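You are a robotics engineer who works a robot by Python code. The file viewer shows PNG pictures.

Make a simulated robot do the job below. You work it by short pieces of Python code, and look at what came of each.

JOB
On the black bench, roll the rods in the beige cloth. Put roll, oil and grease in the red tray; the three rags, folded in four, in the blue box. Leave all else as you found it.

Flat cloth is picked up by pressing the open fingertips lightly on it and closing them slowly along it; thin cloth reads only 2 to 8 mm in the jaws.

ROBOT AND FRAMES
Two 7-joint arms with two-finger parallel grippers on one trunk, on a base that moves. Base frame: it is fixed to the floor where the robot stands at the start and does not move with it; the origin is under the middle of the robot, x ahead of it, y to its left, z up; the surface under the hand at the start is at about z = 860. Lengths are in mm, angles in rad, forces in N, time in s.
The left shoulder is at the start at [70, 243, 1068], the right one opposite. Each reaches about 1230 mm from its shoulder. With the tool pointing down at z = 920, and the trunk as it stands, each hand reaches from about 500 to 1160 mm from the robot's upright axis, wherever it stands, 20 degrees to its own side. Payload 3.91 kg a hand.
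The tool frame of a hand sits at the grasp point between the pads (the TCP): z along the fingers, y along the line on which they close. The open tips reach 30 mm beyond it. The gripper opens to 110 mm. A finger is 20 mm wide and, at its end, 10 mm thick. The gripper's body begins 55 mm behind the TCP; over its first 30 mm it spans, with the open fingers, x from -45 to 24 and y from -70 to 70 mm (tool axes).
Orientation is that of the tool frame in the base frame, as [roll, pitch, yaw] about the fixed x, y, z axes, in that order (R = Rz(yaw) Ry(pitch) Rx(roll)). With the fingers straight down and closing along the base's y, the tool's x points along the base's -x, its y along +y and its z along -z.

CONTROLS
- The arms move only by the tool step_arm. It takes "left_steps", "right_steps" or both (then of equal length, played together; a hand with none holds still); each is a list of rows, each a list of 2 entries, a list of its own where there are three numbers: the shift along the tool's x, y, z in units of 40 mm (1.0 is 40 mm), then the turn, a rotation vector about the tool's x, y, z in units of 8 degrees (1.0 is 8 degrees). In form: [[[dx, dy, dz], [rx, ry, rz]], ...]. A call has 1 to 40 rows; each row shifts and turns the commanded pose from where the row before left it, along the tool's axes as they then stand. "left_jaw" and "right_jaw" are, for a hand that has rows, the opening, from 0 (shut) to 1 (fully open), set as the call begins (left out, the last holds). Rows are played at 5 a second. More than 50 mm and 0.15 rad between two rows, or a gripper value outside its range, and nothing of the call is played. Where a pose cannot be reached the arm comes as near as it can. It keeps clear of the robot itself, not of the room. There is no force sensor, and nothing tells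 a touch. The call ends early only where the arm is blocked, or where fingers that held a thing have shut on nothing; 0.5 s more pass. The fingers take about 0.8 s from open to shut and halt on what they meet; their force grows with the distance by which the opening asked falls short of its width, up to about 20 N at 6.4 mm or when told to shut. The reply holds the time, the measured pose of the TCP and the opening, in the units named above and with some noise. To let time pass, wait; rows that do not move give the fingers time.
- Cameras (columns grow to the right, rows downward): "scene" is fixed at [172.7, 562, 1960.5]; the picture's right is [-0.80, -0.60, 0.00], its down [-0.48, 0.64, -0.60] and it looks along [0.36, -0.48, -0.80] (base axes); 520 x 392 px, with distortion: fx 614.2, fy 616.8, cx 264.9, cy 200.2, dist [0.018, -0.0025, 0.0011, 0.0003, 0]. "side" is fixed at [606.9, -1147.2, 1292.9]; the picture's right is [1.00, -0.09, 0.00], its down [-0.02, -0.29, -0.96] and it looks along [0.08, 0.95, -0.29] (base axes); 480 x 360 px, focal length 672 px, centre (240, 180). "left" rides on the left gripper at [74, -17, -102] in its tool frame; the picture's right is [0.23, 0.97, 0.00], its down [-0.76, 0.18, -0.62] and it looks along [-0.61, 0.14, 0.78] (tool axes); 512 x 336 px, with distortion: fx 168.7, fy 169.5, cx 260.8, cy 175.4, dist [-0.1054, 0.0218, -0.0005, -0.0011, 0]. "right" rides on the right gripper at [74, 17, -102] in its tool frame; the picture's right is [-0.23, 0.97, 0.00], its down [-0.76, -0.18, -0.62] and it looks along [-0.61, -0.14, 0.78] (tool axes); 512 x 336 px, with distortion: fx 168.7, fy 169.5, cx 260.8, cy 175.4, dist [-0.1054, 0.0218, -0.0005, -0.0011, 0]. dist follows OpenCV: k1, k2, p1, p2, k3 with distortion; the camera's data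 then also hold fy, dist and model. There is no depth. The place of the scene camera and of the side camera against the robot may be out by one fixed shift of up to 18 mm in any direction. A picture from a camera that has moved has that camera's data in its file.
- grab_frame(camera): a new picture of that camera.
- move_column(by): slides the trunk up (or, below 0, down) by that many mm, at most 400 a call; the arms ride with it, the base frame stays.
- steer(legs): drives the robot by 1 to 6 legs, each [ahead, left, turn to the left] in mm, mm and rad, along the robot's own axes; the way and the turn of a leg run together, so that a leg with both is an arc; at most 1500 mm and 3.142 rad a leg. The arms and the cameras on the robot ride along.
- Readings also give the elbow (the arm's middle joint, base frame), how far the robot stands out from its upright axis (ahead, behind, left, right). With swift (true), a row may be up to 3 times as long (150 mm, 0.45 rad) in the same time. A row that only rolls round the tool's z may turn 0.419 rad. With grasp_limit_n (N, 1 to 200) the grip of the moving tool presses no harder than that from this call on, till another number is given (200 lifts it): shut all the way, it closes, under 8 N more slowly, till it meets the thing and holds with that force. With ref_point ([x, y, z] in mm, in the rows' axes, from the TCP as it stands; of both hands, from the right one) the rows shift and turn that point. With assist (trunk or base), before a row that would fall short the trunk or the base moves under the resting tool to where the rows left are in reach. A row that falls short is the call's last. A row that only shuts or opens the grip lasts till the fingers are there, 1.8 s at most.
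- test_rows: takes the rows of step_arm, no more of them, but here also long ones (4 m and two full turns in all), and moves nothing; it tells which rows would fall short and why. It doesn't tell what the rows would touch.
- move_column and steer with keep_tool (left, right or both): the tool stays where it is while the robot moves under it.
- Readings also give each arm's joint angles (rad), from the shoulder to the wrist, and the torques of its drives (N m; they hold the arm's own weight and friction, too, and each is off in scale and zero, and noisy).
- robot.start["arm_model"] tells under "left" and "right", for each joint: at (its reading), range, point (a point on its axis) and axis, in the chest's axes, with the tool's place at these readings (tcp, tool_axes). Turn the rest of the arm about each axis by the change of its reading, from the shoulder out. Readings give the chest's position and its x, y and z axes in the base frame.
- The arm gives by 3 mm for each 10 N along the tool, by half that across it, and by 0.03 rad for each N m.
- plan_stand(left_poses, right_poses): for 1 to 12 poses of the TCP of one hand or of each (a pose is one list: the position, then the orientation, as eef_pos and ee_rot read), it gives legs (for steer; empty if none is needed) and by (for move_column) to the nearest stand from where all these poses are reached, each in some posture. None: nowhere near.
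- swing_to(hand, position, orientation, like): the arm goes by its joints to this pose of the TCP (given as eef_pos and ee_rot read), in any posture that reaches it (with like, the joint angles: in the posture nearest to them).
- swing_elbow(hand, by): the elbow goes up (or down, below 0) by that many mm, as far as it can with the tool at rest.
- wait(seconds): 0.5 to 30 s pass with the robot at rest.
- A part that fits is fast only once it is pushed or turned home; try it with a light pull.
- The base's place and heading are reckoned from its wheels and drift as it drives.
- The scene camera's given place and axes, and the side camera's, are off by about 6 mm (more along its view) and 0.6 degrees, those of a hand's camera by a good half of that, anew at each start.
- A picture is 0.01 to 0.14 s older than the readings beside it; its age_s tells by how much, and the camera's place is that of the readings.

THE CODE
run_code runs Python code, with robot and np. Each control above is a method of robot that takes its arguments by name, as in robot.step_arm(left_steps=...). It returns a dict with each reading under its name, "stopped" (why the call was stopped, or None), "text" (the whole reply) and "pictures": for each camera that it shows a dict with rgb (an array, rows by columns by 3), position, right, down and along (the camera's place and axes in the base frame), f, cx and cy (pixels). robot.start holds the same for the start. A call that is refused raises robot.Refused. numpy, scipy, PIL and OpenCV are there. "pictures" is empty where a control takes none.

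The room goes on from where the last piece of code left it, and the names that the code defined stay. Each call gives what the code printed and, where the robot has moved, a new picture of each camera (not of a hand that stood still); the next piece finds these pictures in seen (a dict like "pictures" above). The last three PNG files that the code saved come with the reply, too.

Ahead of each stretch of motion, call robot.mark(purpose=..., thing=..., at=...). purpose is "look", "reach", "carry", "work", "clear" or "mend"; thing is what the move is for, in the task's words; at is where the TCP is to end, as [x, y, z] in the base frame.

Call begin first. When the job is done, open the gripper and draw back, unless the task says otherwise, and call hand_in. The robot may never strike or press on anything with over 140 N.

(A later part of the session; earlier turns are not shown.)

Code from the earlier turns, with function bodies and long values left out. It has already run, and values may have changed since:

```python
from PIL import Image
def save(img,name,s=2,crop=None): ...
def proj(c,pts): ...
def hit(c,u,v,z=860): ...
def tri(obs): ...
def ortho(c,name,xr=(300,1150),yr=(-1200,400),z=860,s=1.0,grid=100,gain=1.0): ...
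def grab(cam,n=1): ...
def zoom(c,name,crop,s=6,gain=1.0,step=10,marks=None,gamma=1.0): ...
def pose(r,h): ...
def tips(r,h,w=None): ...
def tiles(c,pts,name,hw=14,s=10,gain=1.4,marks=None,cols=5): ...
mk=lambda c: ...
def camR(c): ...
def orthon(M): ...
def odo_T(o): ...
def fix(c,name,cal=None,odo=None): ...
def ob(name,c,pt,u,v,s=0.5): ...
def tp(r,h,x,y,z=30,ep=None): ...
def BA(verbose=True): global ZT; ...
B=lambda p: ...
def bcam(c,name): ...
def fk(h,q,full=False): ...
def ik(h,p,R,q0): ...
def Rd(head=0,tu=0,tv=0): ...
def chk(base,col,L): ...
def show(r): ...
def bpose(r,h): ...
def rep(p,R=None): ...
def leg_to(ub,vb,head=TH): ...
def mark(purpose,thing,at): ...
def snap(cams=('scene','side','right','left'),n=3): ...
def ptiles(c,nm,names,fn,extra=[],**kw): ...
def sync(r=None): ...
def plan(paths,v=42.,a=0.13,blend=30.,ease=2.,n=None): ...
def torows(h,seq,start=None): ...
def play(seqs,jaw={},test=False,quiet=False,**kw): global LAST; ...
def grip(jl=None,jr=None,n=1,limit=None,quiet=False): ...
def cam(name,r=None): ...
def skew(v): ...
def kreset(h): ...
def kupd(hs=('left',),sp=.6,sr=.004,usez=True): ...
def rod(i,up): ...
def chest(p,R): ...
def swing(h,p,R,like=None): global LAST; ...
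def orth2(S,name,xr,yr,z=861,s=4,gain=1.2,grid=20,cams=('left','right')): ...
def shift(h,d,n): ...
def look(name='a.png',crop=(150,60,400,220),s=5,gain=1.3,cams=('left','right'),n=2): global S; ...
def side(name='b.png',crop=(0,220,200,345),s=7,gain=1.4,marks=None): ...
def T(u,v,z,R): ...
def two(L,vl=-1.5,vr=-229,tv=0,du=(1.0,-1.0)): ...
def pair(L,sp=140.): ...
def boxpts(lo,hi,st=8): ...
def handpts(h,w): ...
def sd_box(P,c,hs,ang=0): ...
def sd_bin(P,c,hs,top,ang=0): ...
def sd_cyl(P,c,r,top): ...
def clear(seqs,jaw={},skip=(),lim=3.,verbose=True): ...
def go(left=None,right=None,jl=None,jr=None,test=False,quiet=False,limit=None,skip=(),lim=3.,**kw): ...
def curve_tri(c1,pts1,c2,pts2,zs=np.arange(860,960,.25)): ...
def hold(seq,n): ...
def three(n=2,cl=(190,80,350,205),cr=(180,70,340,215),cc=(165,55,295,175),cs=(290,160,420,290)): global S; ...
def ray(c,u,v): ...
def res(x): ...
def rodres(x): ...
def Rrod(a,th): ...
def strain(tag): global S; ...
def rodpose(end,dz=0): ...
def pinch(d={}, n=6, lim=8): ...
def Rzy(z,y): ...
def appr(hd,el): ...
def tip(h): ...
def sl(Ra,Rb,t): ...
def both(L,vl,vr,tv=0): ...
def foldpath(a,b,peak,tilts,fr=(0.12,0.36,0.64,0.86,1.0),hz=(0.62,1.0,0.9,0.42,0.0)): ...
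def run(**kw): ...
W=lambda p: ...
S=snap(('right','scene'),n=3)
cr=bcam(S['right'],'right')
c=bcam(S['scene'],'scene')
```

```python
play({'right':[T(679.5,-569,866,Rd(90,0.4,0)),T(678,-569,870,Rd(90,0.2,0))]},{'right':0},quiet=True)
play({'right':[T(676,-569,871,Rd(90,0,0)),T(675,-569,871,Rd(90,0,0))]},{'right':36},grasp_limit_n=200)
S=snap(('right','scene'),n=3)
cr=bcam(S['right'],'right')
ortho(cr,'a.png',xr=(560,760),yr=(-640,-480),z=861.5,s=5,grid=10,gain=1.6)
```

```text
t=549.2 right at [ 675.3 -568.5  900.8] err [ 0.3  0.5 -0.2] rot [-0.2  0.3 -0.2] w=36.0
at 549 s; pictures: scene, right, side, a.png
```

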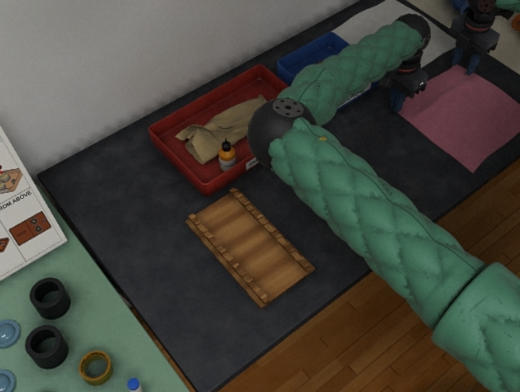

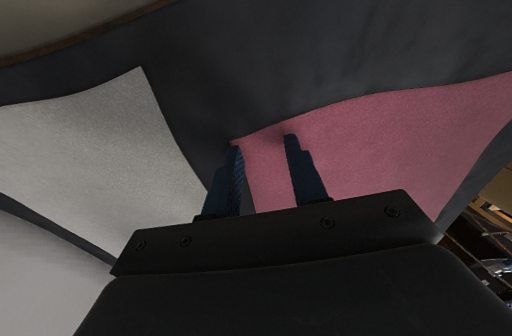

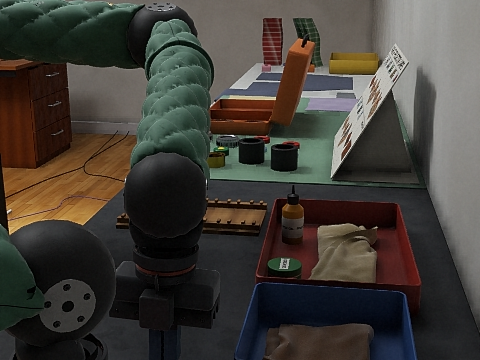

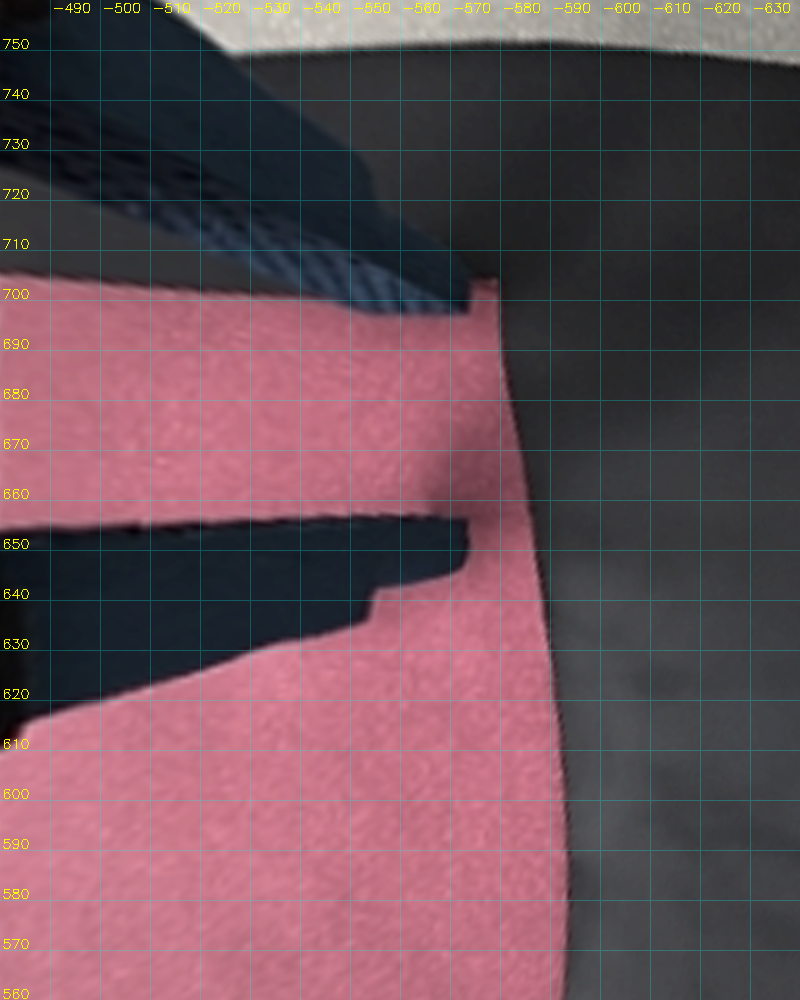

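```python
R0r=Rd(90,-0.3,0)
play({'right':hold([T(677,-568.5,865,R0r),T(678,-568.5,858.8,R0r)],1)},{'right':36})
play({'right':hold(shift('right',(-3,0,0),2),1)},{'right':22},grasp_limit_n=200)
S=snap(('right',),n=3)
zoom(S['right'],'a.png',(190,80,350,210),s=6,gain=1.8)
```

```text
t=550.0 right at [ 678.  -568.   892.1] err [0.1 0.5 3.3] rot [-0.1 -0.1 -0.2] w=36.0
t=550.6 right at [ 675.9 -567.9  892. ] err [1.1 0.6 3.2] rot [-0.1  0.1 -0.2] w=19.5
at 551 s; pictures: scene, right, side, a.png
```

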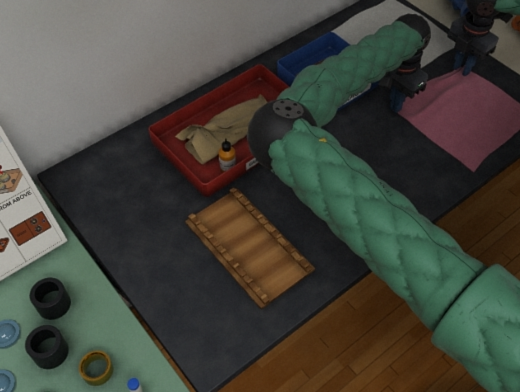

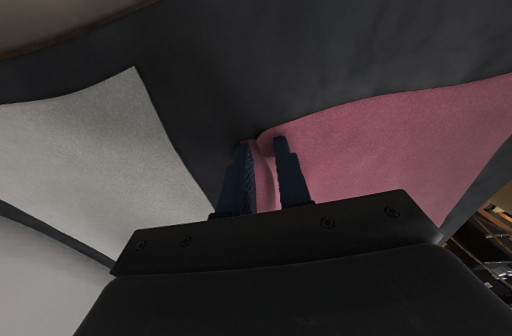

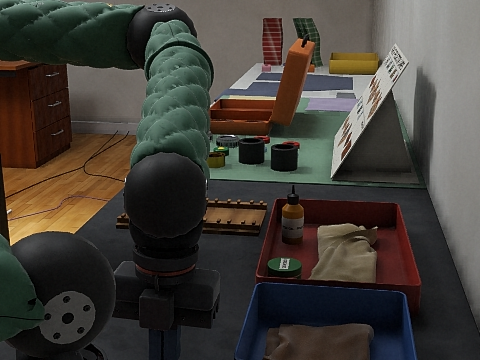

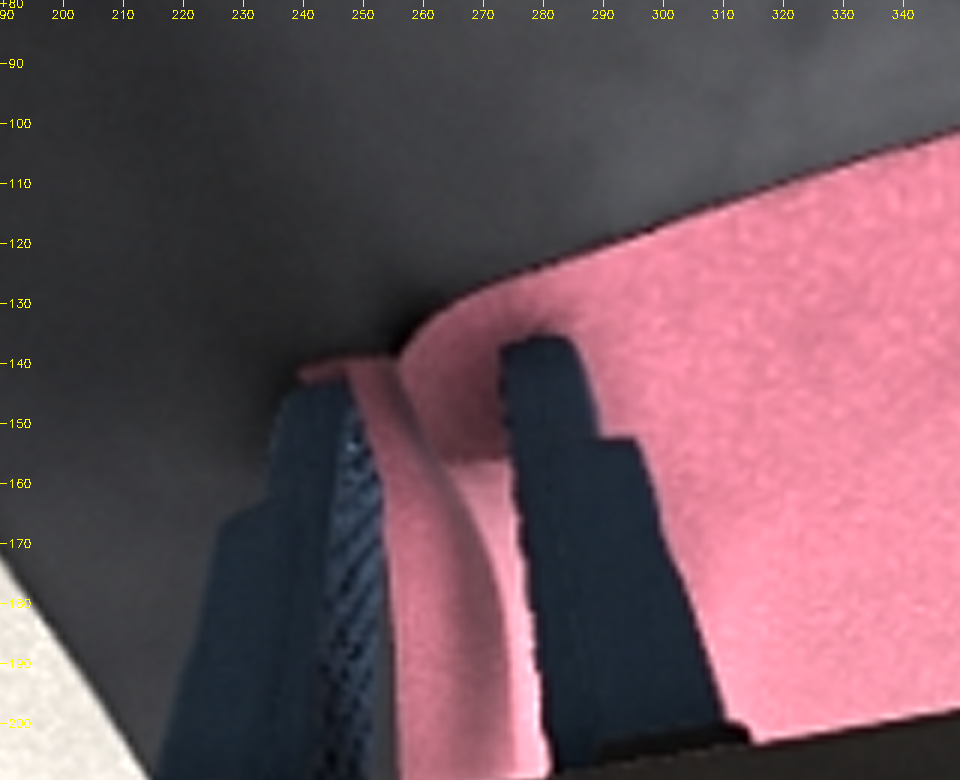

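```python
play({'right':hold(shift('right',(-4,0,0.8),3),2)},{'right':0},grasp_limit_n=200)
mark('work','pink rag',(440,-339,897))
FL_=foldpath((686,-338,860),(454,-339,872),950,None)
FR_=foldpath((671,-568.5,860),(486,-576,874),935,None)
tl=[4,-6,-17,-27,-33]
PL=[T(*p,Rd(-90,t,0)) for p,t in zip(FL_,tl)];PR=[T(*p,Rd(90,t,0)) for p,t in zip(FR_,tl)]
go(left=PL,right=PR,test=True,v=16)
run(left=PL[:2],right=PR[:2],jl=0,jr=0,v=16,limit=200)
S=snap(n=2)
cl=bcam(S['left'],'left');cr=bcam(S['right'],'right')
a=ortho(cl,None,xr=(400,640),yr=(-440,-280),z=861.5,s=3.5,grid=20,gain=1.6)
b=ortho(cr,None,xr=(400,640),yr=(-640,-480),z=861.5,s=3.5,grid=20,gain=1.9)
Image.fromarray(np.hstack([a,b])).save('a.png')
```

```text
t=551.7 right at [ 672.2 -568.3  892.1] err [1.3 0.2 2.5] rot [-0.  -0.1 -0.2] w=2.8
clearance {}
22 rows: every row is in reach
clearance {}
t=554.6 left at [ 599.7 -338.1  980.8] err [0.4 0.2 1. ] rot [-0.  -0.2 -0. ] w=1.5
t=554.6 right at [ 601.5 -570.5  964.5] err [ 0.2  0.7 -0.3] rot [ 0.   0.  -0.1] w=2.8
at 555 s; pictures: scene, right, left, side, a.png
```

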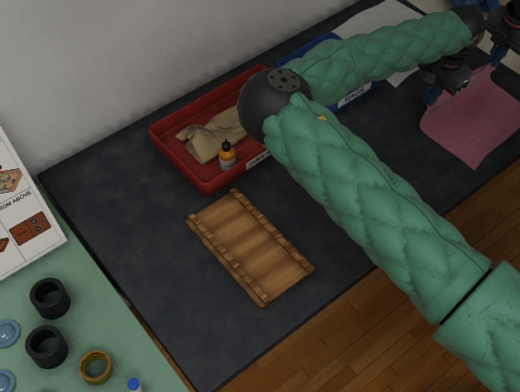

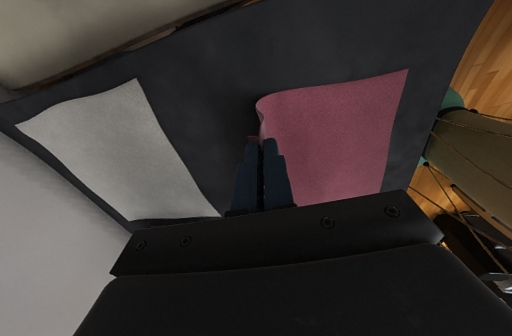

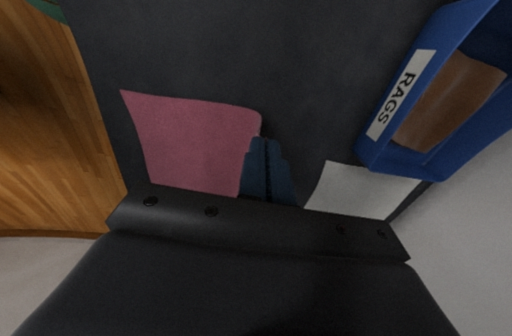

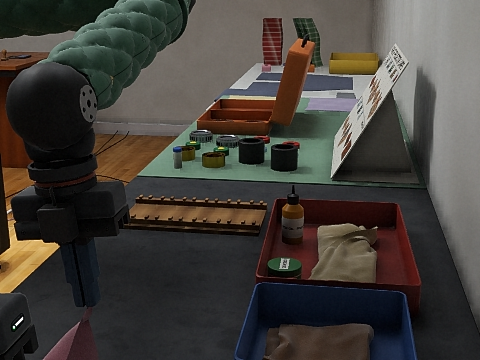

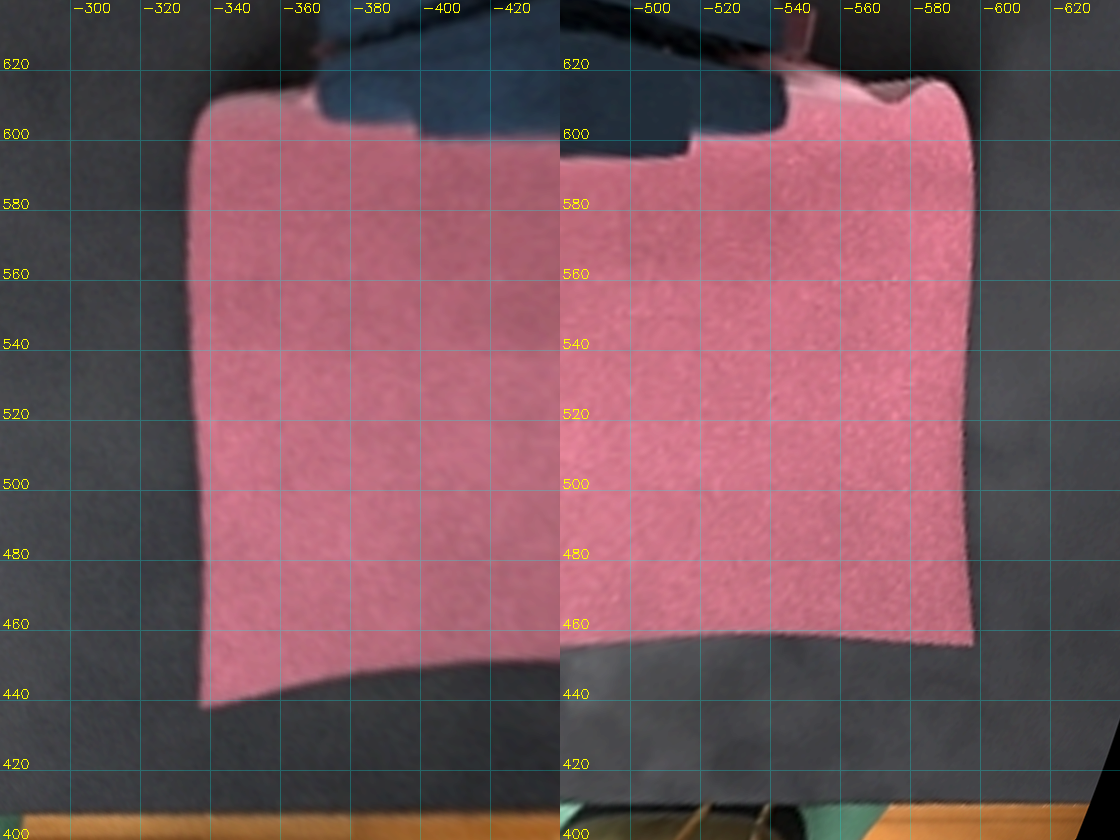

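```python
PL=[T(535,-343,942,Rd(-90,-17,0)),T(484,-346,906,Rd(-90,-27,0)),T(453,-348,872,Rd(-90,-33,0))]
PR=[T(556,-577,928,Rd(90,-17,0)),T(517,-582,900,Rd(90,-27,0)),T(494,-584,874,Rd(90,-35,0))]
run(left=PL,right=PR,jl=0,jr=0,v=16,limit=200)
S=snap(n=2)
look('a.png',crop=(170,70,400,220),s=4,gain=1.5)
cl=bcam(S['left'],'left');cr=bcam(S['right'],'right')
a=ortho(cl,None,xr=(400,640),yr=(-440,-280),z=863,s=3.5,grid=20,gain=1.6)
b=ortho(cr,None,xr=(400,640),yr=(-640,-480),z=863,s=3.5,grid=20,gain=1.9)
Image.fromarray(np.hstack([a,b])).save('b.png')
```

```text
clearance {}
t=558.3 left at [ 436.7 -347.9  897.1] err [ 0.1  0.1 -0.1] rot [ 0.   0.  -0.3] w=1.5
t=558.3 right at [ 476.6 -583.3  898.6] err [-0.2  0.7  0. ] rot [ 0.  -0.1  0.1] w=2.8
at 558 s; pictures: scene, right, left, side, a.png, b.png
```

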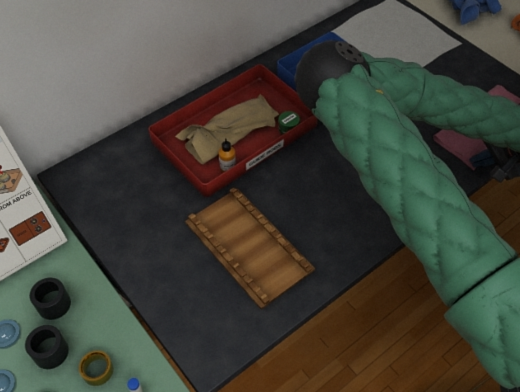

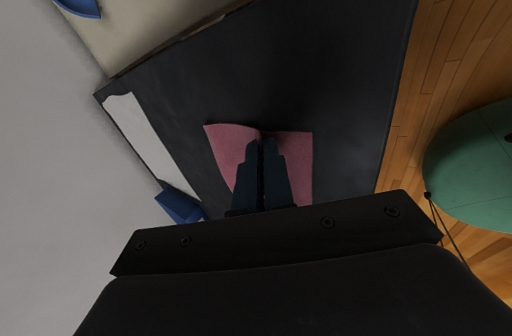

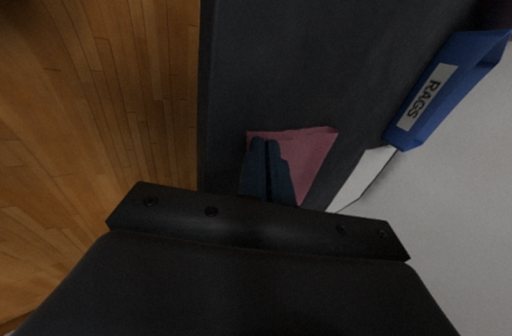

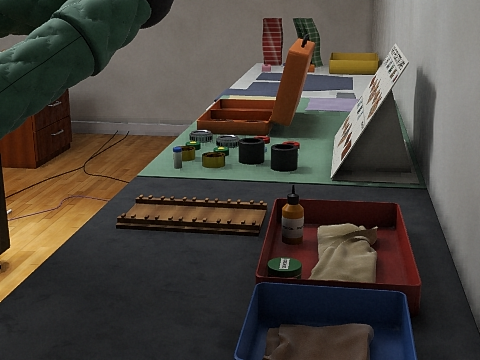

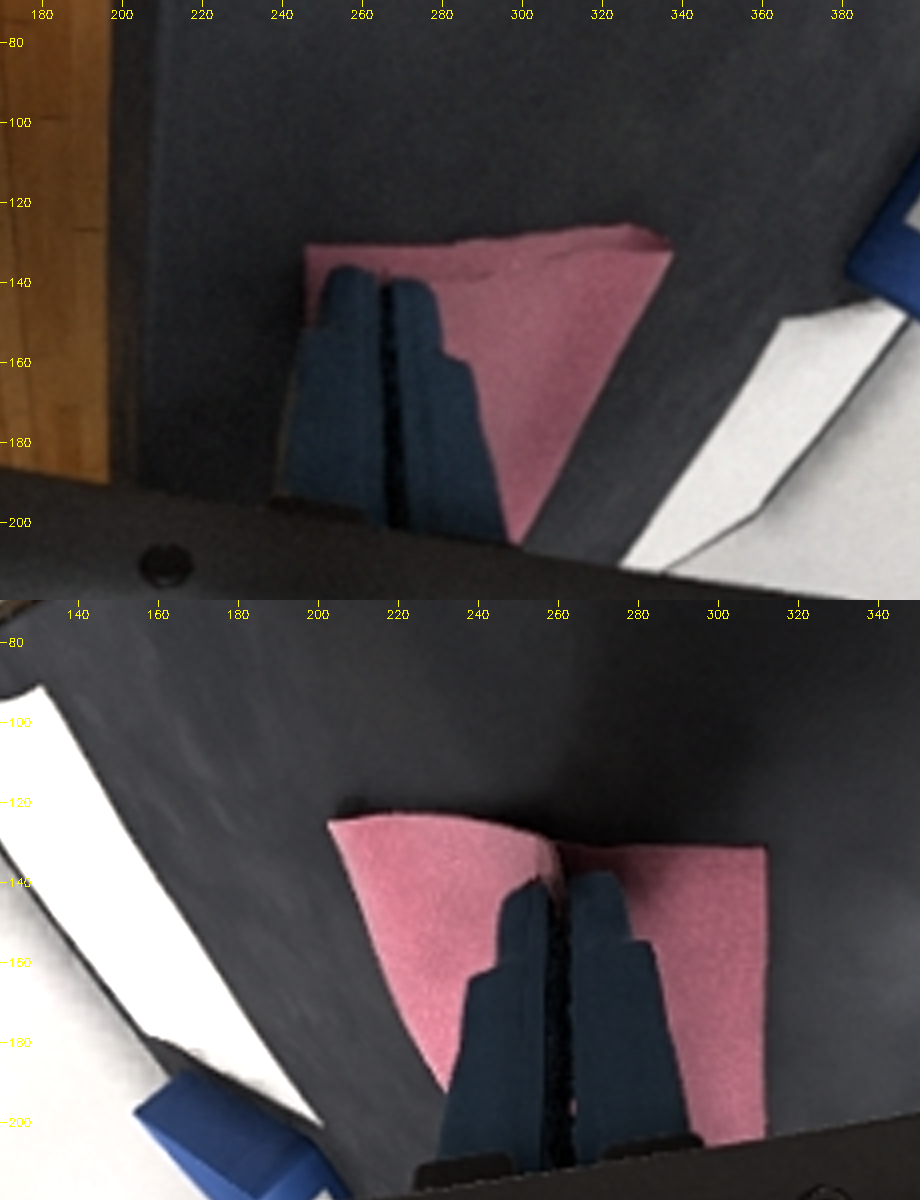

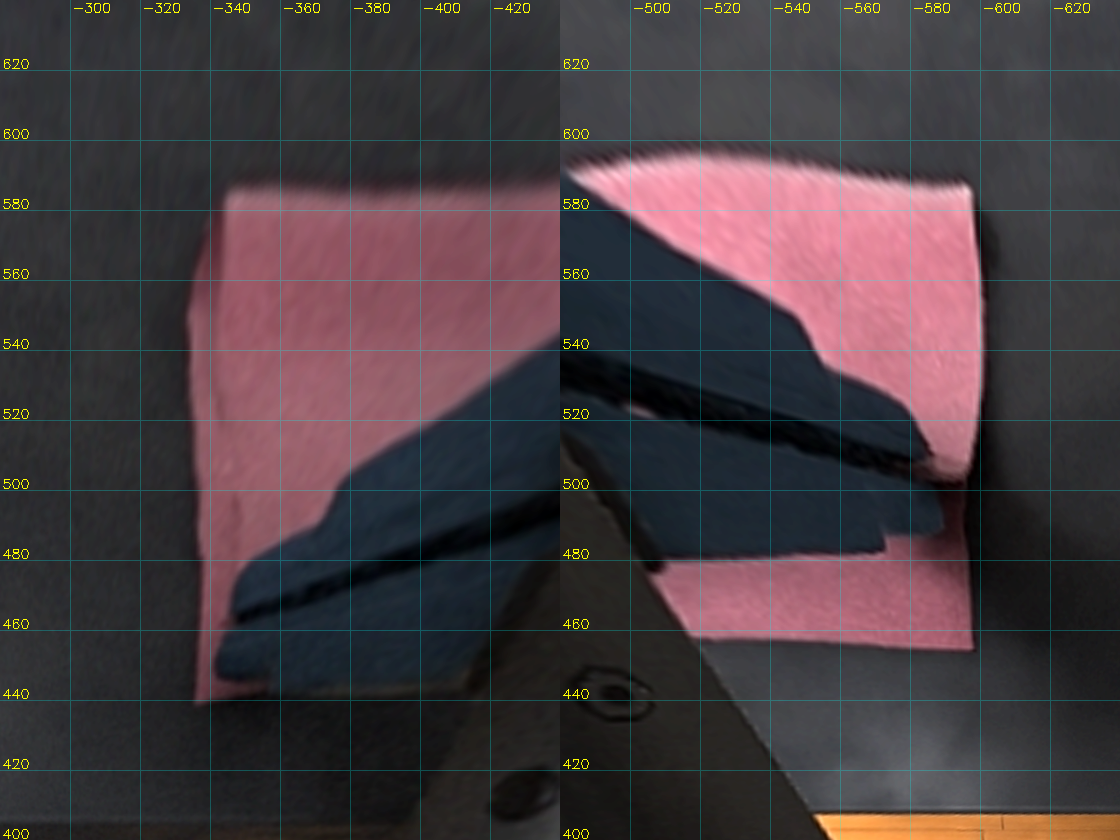

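```python
mark('clear','pink rag',(455,-584,925))
RLt=Rd(-90,-33,0);RRt=Rd(90,-35,0)
play({'left':[T(452.5,-348,874,RLt),T(451,-348,876.5,RLt),T(448,-348,879,RLt)],
      'right':[T(493,-584,876.5,RRt),T(491,-584,879,RRt),T(487,-584,881,RRt)]},{'left':16,'right':20},quiet=True)
PL=[T(438,-345,890,RLt),T(440,-325,925,Rd(-90,-25,0))]
PR=[T(464,-584,886,RRt),T(455,-586,915,Rd(90,-26,0))]
run(left=PL,right=PR,jl=16,jr=20,v=12,quiet=True)
mark('reach','pink rag',(517,-581,920))
PL=[T(490,-220,975,Rd(-90,-8,0)),T(540,-90,995,Rd(-90,0,0)),T(560,20,1000,Rd(-90,0,0))]
PR=[T(485,-590,930,Rd(60,-10,0)),T(508,-586,920,Rd(25,-3,-1)),T(517,-581,892,Rd(0,0,-2.6))]
run(left=PL,right=PR,jl=36,jr=44,v=35)
S=snap(n=3)
cr=bcam(S['right'],'right')
ortho(cr,'a.png',xr=(420,620),yr=(-640,-320),z=863,s=3.5,grid=20,gain=1.9)
c=bcam(S['scene'],'scene')
ortho(c,'b.png',xr=(400,760),yr=(-660,-280),z=863,s=2.5,grid=50,gain=1.6)
```

```text
clearance {}
clearance {}
t=564.8 left at [ 559.9   19.8 1030.4] err [-0.1 -0.2  0.4] rot [ 0.1  0.  -0.1] w=35.5
t=564.8 right at [ 518.  -582.5  922.3] err [ 1.  -0.1  0.3] rot [ 0.   0.2 -0.2] w=43.8
at 565 s; pictures: scene, right, left, side, a.png, b.png
```

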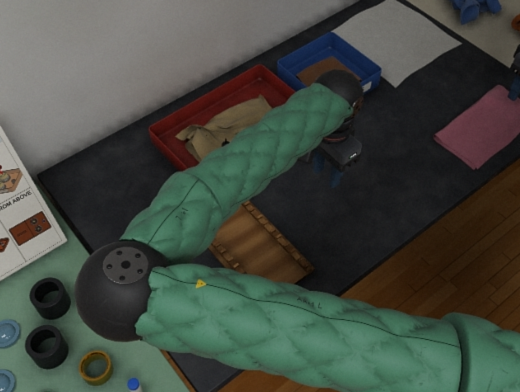

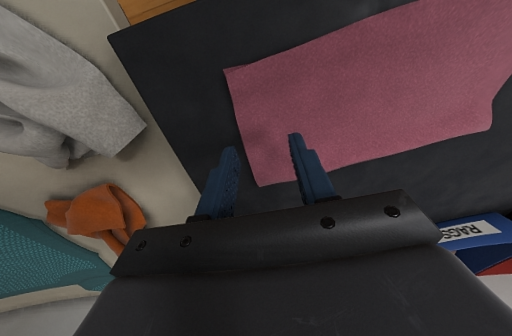

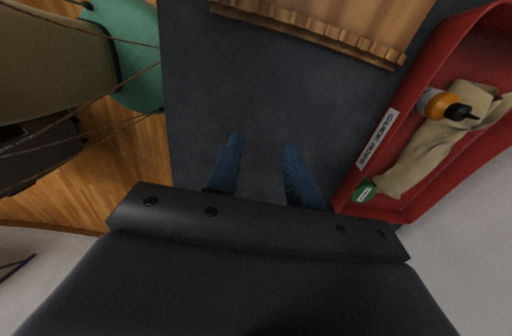

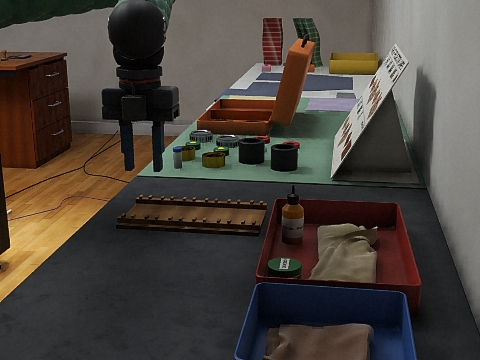

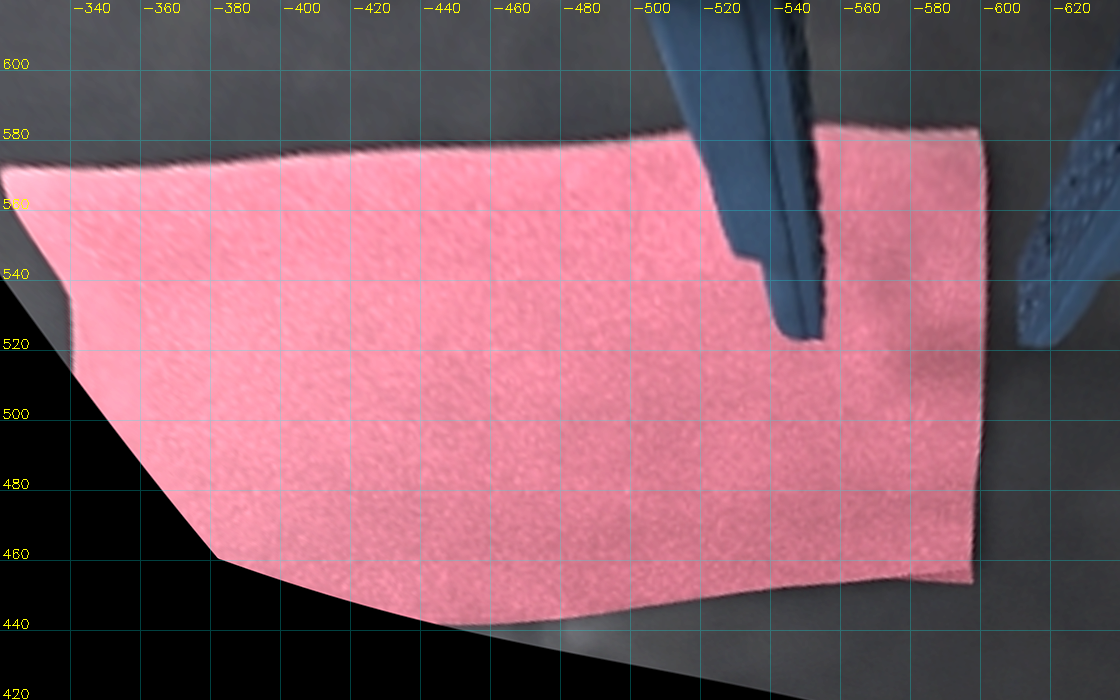

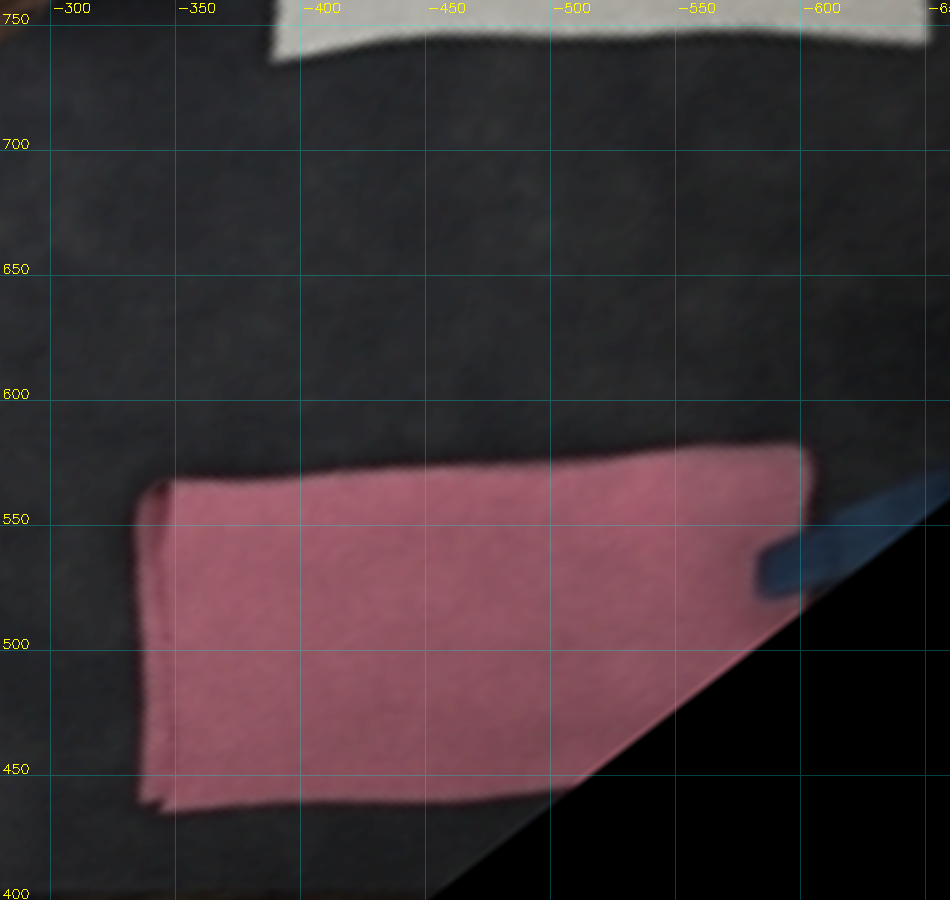

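```python
Rq=Rd(0,0,-2.5)
go(right=[T(517,-581,872,Rq),T(517.5,-581,859.4,Rq)],v=[12,5],jr=48)
N=9
seq=[T(517.5,-581+20*(k+1)/N,859.4-0.2*(k+1)/N,Rd(0,0,-2.5-3*(k+1)/N)) for k in range(N)]
r=play({'right':hold(seq,1)},{'right':0},grasp_limit_n=7)
S=snap(('right',),n=2)
zoom(S['right'],'a.png',(170,40,380,230),s=5,gain=1.8,step=20)
```

```text
clearance {}
t=566.4 right at [ 518.2 -581.8  891.7] err [0.7 0.5 2.3] rot [-0.3 -0.1  0.1] w=47.8
t=568.5 right at [ 518.1 -566.7  892.4] err [ 0.6 -2.8  3.3] rot [-1.2 -0.1 -0.3] w=36.5
at 569 s; pictures: scene, right, side, a.png
```

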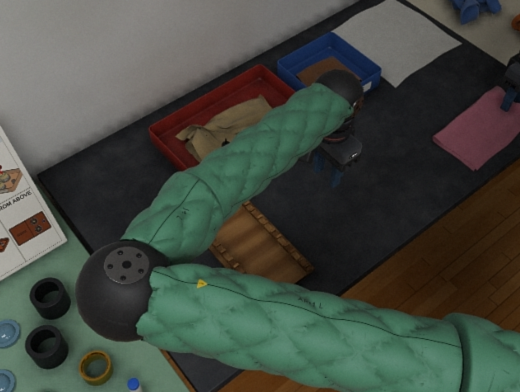

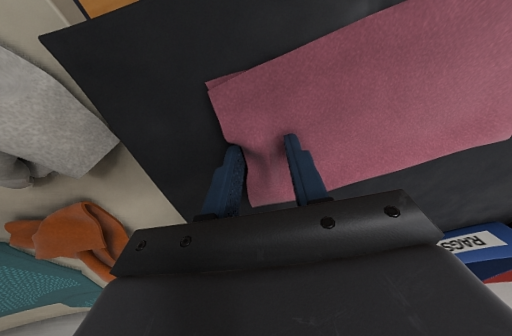

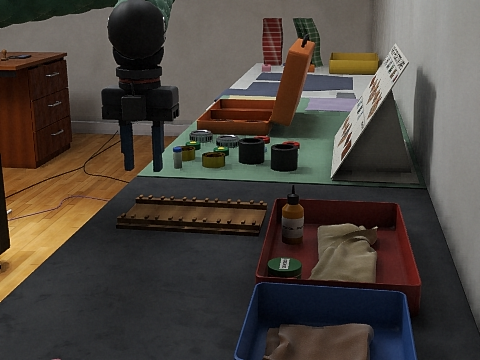

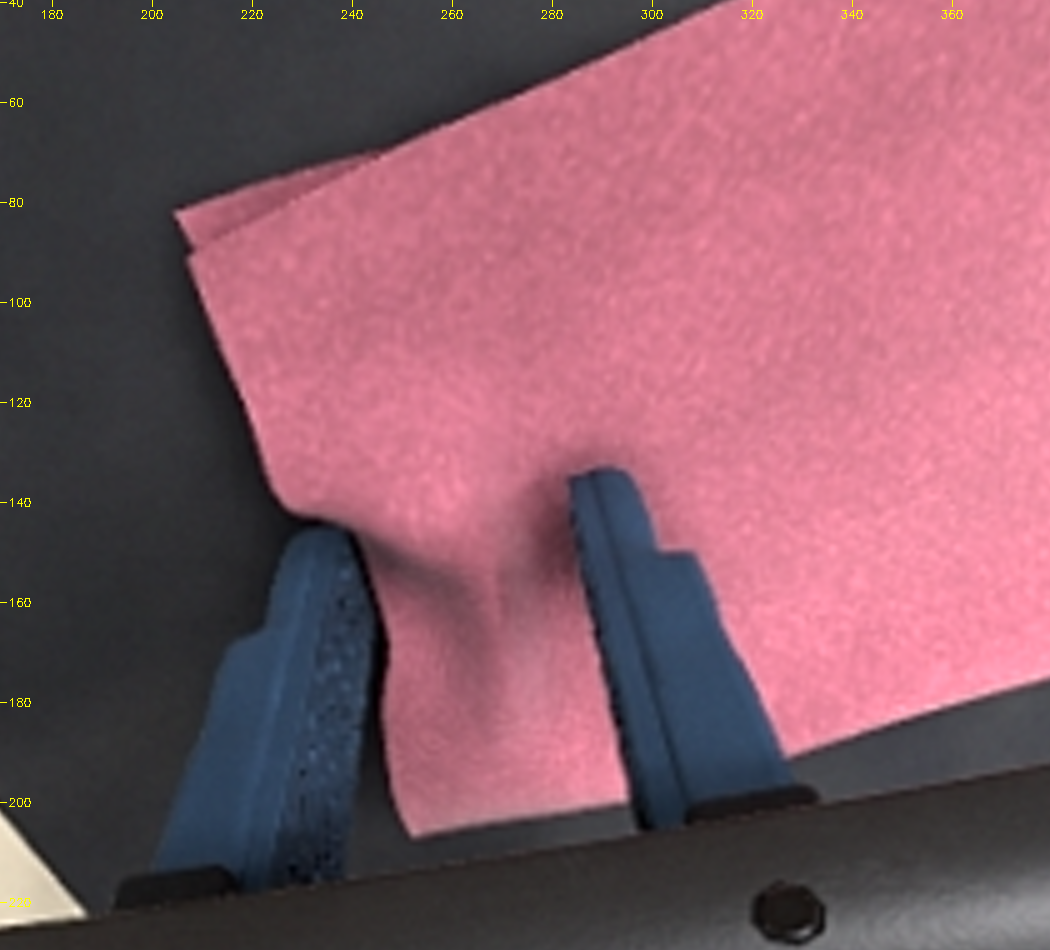

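```python
seq=[T(517.5,-561+4*(k+1)/3,859.4,Rd(0,0,-4.5)) for k in range(3)]
r=play({'right':hold(seq,2)},{'right':0},grasp_limit_n=200)
S=snap(('right',),n=2)
zoom(S['right'],'a.png',(170,40,380,230),s=5,gain=1.8,step=20)
```

```text
t=569.8 right at [ 518.  -558.8  892.3] err [0.5 0.6 3. ] rot [ 0.  -0.3 -0. ] w=3.2
at 570 s; pictures: scene, right, side, a.png
```

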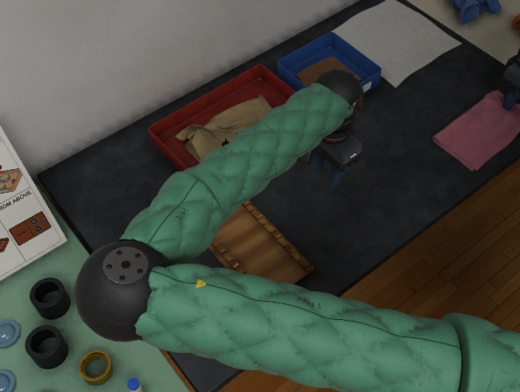

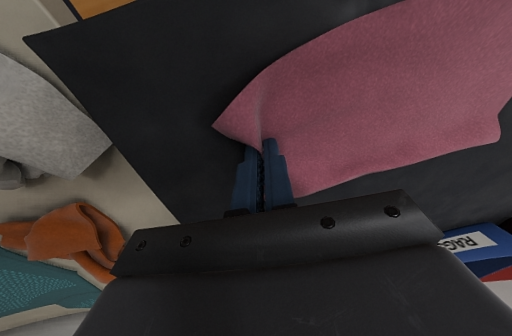

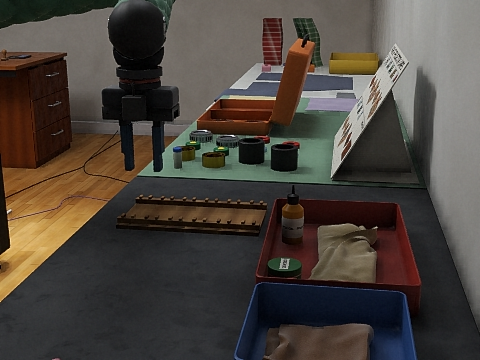

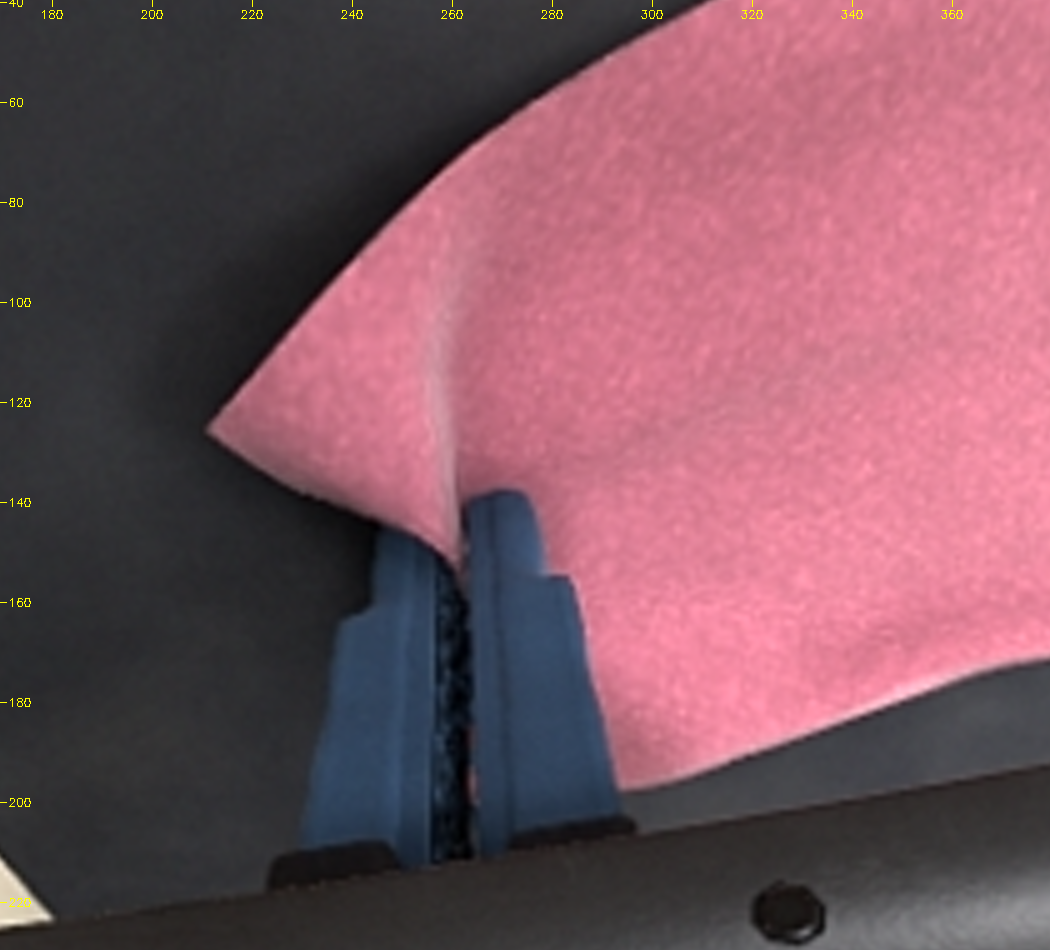

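```python
mark('work','pink rag',(508,-365,900))
FP=foldpath((517.5,-557,860),(508,-383,877),938,None)
WP=[T(*p,Rd(h,0,t)) for p,t,h in zip(FP,[-2,8,20,32,38],[0,1,3,4,5])]
go(right=WP,test=True,v=14)
run(right=WP[:2],jr=0,v=14,limit=200)
S=snap(n=2)
zoom(S['right'],'a.png',(150,20,450,240),s=3.6,gain=1.8,step=20)
cr=bcam(S['right'],'right')
ortho(cr,'b.png',xr=(400,620),yr=(-600,-300),z=863,s=3.5,grid=20,gain=1.7)
zoom(S['scene'],'c.png',(410,50,520,190),s=7,gain=1.8,step=20)
```

```text
clearance {}
21 rows: every row is in reach
clearance {}
t=572.3 right at [ 514.3 -490.8  967.8] err [ 0.2 -0.6  0.1] rot [-0.   0.1 -0.1] w=3.0
at 572 s; pictures: scene, right, side, a.png, b.png, c.png
```

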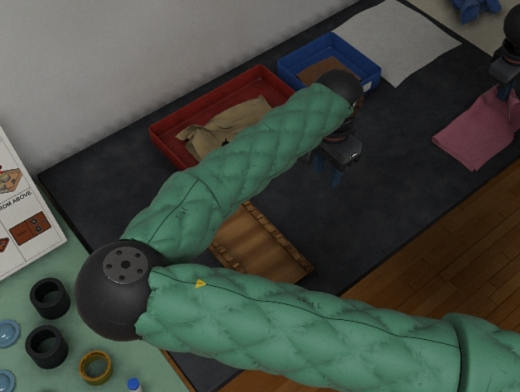

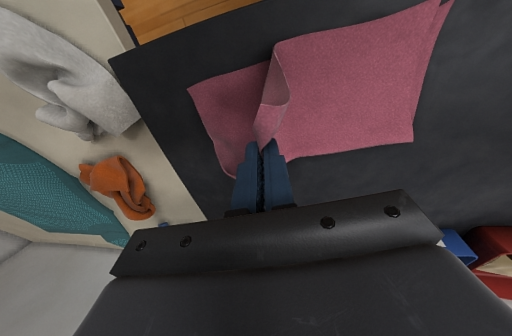

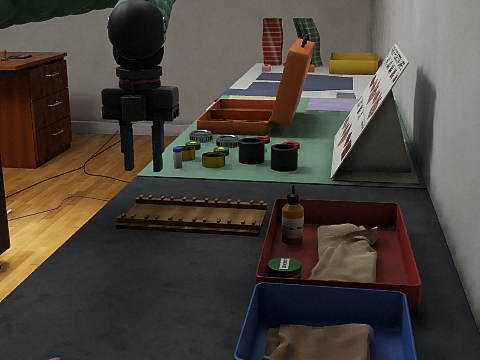

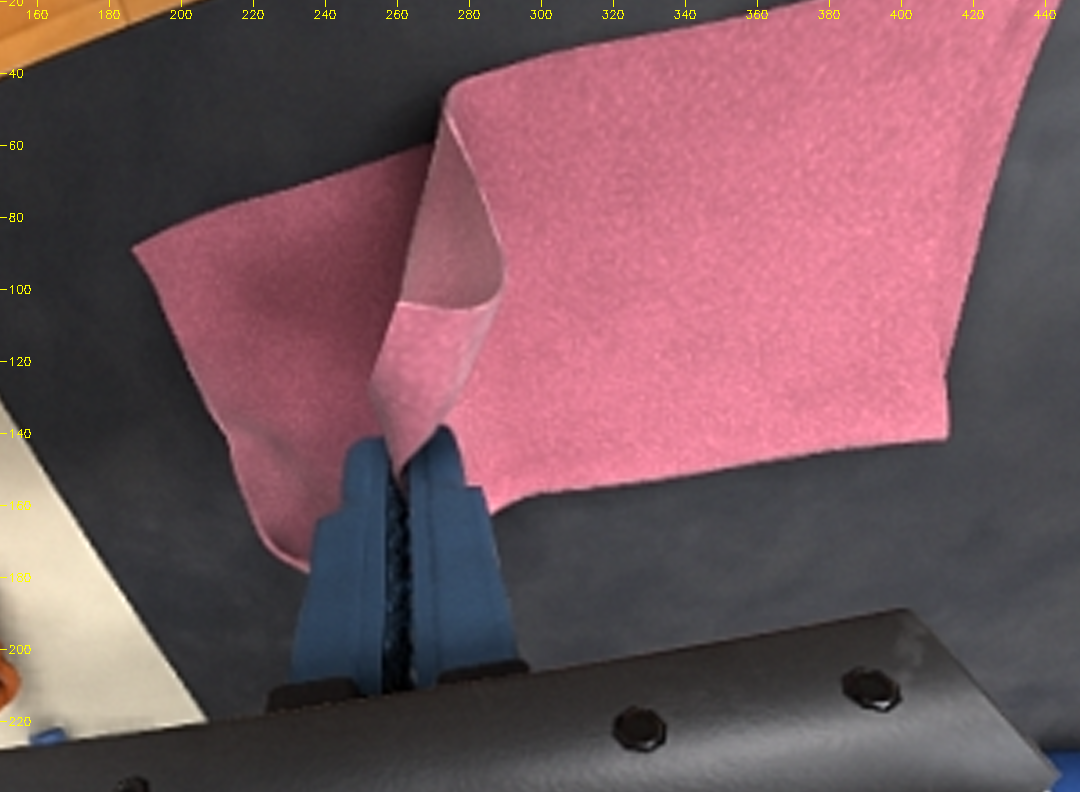

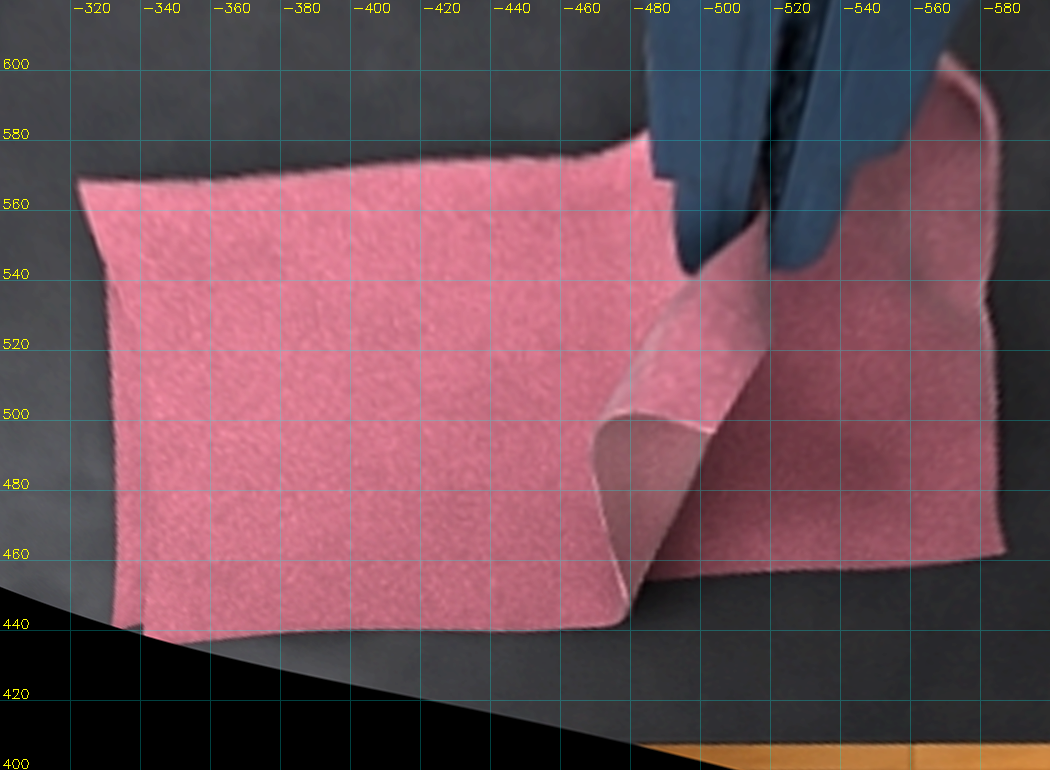

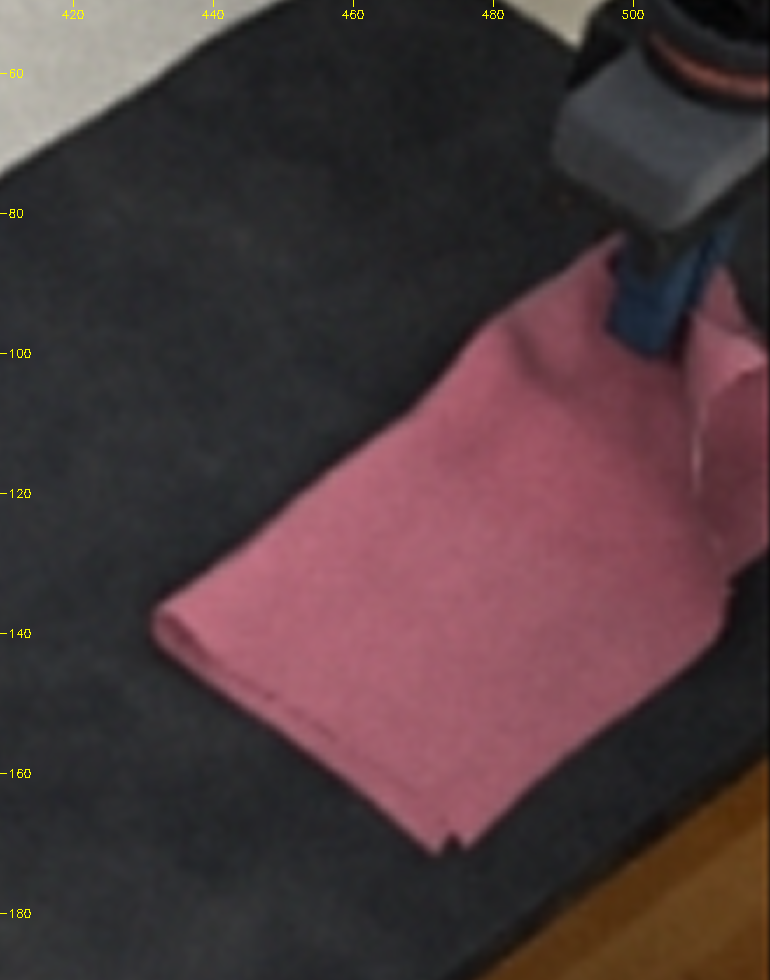

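```python
mark('mend','pink rag',(518,-562,897))
run(right=[T(516,-533,912,Rd(0,0,-4)),T(518,-553,880,Rd(0,0,-12)),T(518,-557,869,Rd(0,0,-15))],jr=0,v=14)
R15=Rd(0,0,-15)
play({'right':[T(518,-559,872,R15),T(518,-563,876,R15),T(518,-568,882,R15)]},{'right':26},quiet=True)
mark('reach','pink rag',(502,-362,920))
run(right=[T(516,-566,905,Rd(0,0,-10)),T(510,-480,925,Rd(0,0,-3)),T(502,-362,892,Rd(0,0,1.7))],jr=48,v=[14,30,30])
S=snap(n=3)
cr=bcam(S['right'],'right')
ortho(cr,'a.png',xr=(420,620),yr=(-620,-300),z=863,s=3.5,grid=20,gain=1.7)
zoom(S['right'],'b.png',(170,40,380,230),s=5,gain=1.8,step=20)
```

```text
clearance {}
t=574.8 right at [ 518.8 -564.8  897.7] err [ 0.8 -0.  -0.3] rot [-0.1 -0.1 -0.1] w=3.0
clearance {}
t=578.9 right at [ 502.5 -361.4  921. ] err [ 0.5 -0.3 -1. ] rot [ 0.1  0.1 -0. ] w=48.0
at 579 s; pictures: scene, right, side, a.png, b.png
```

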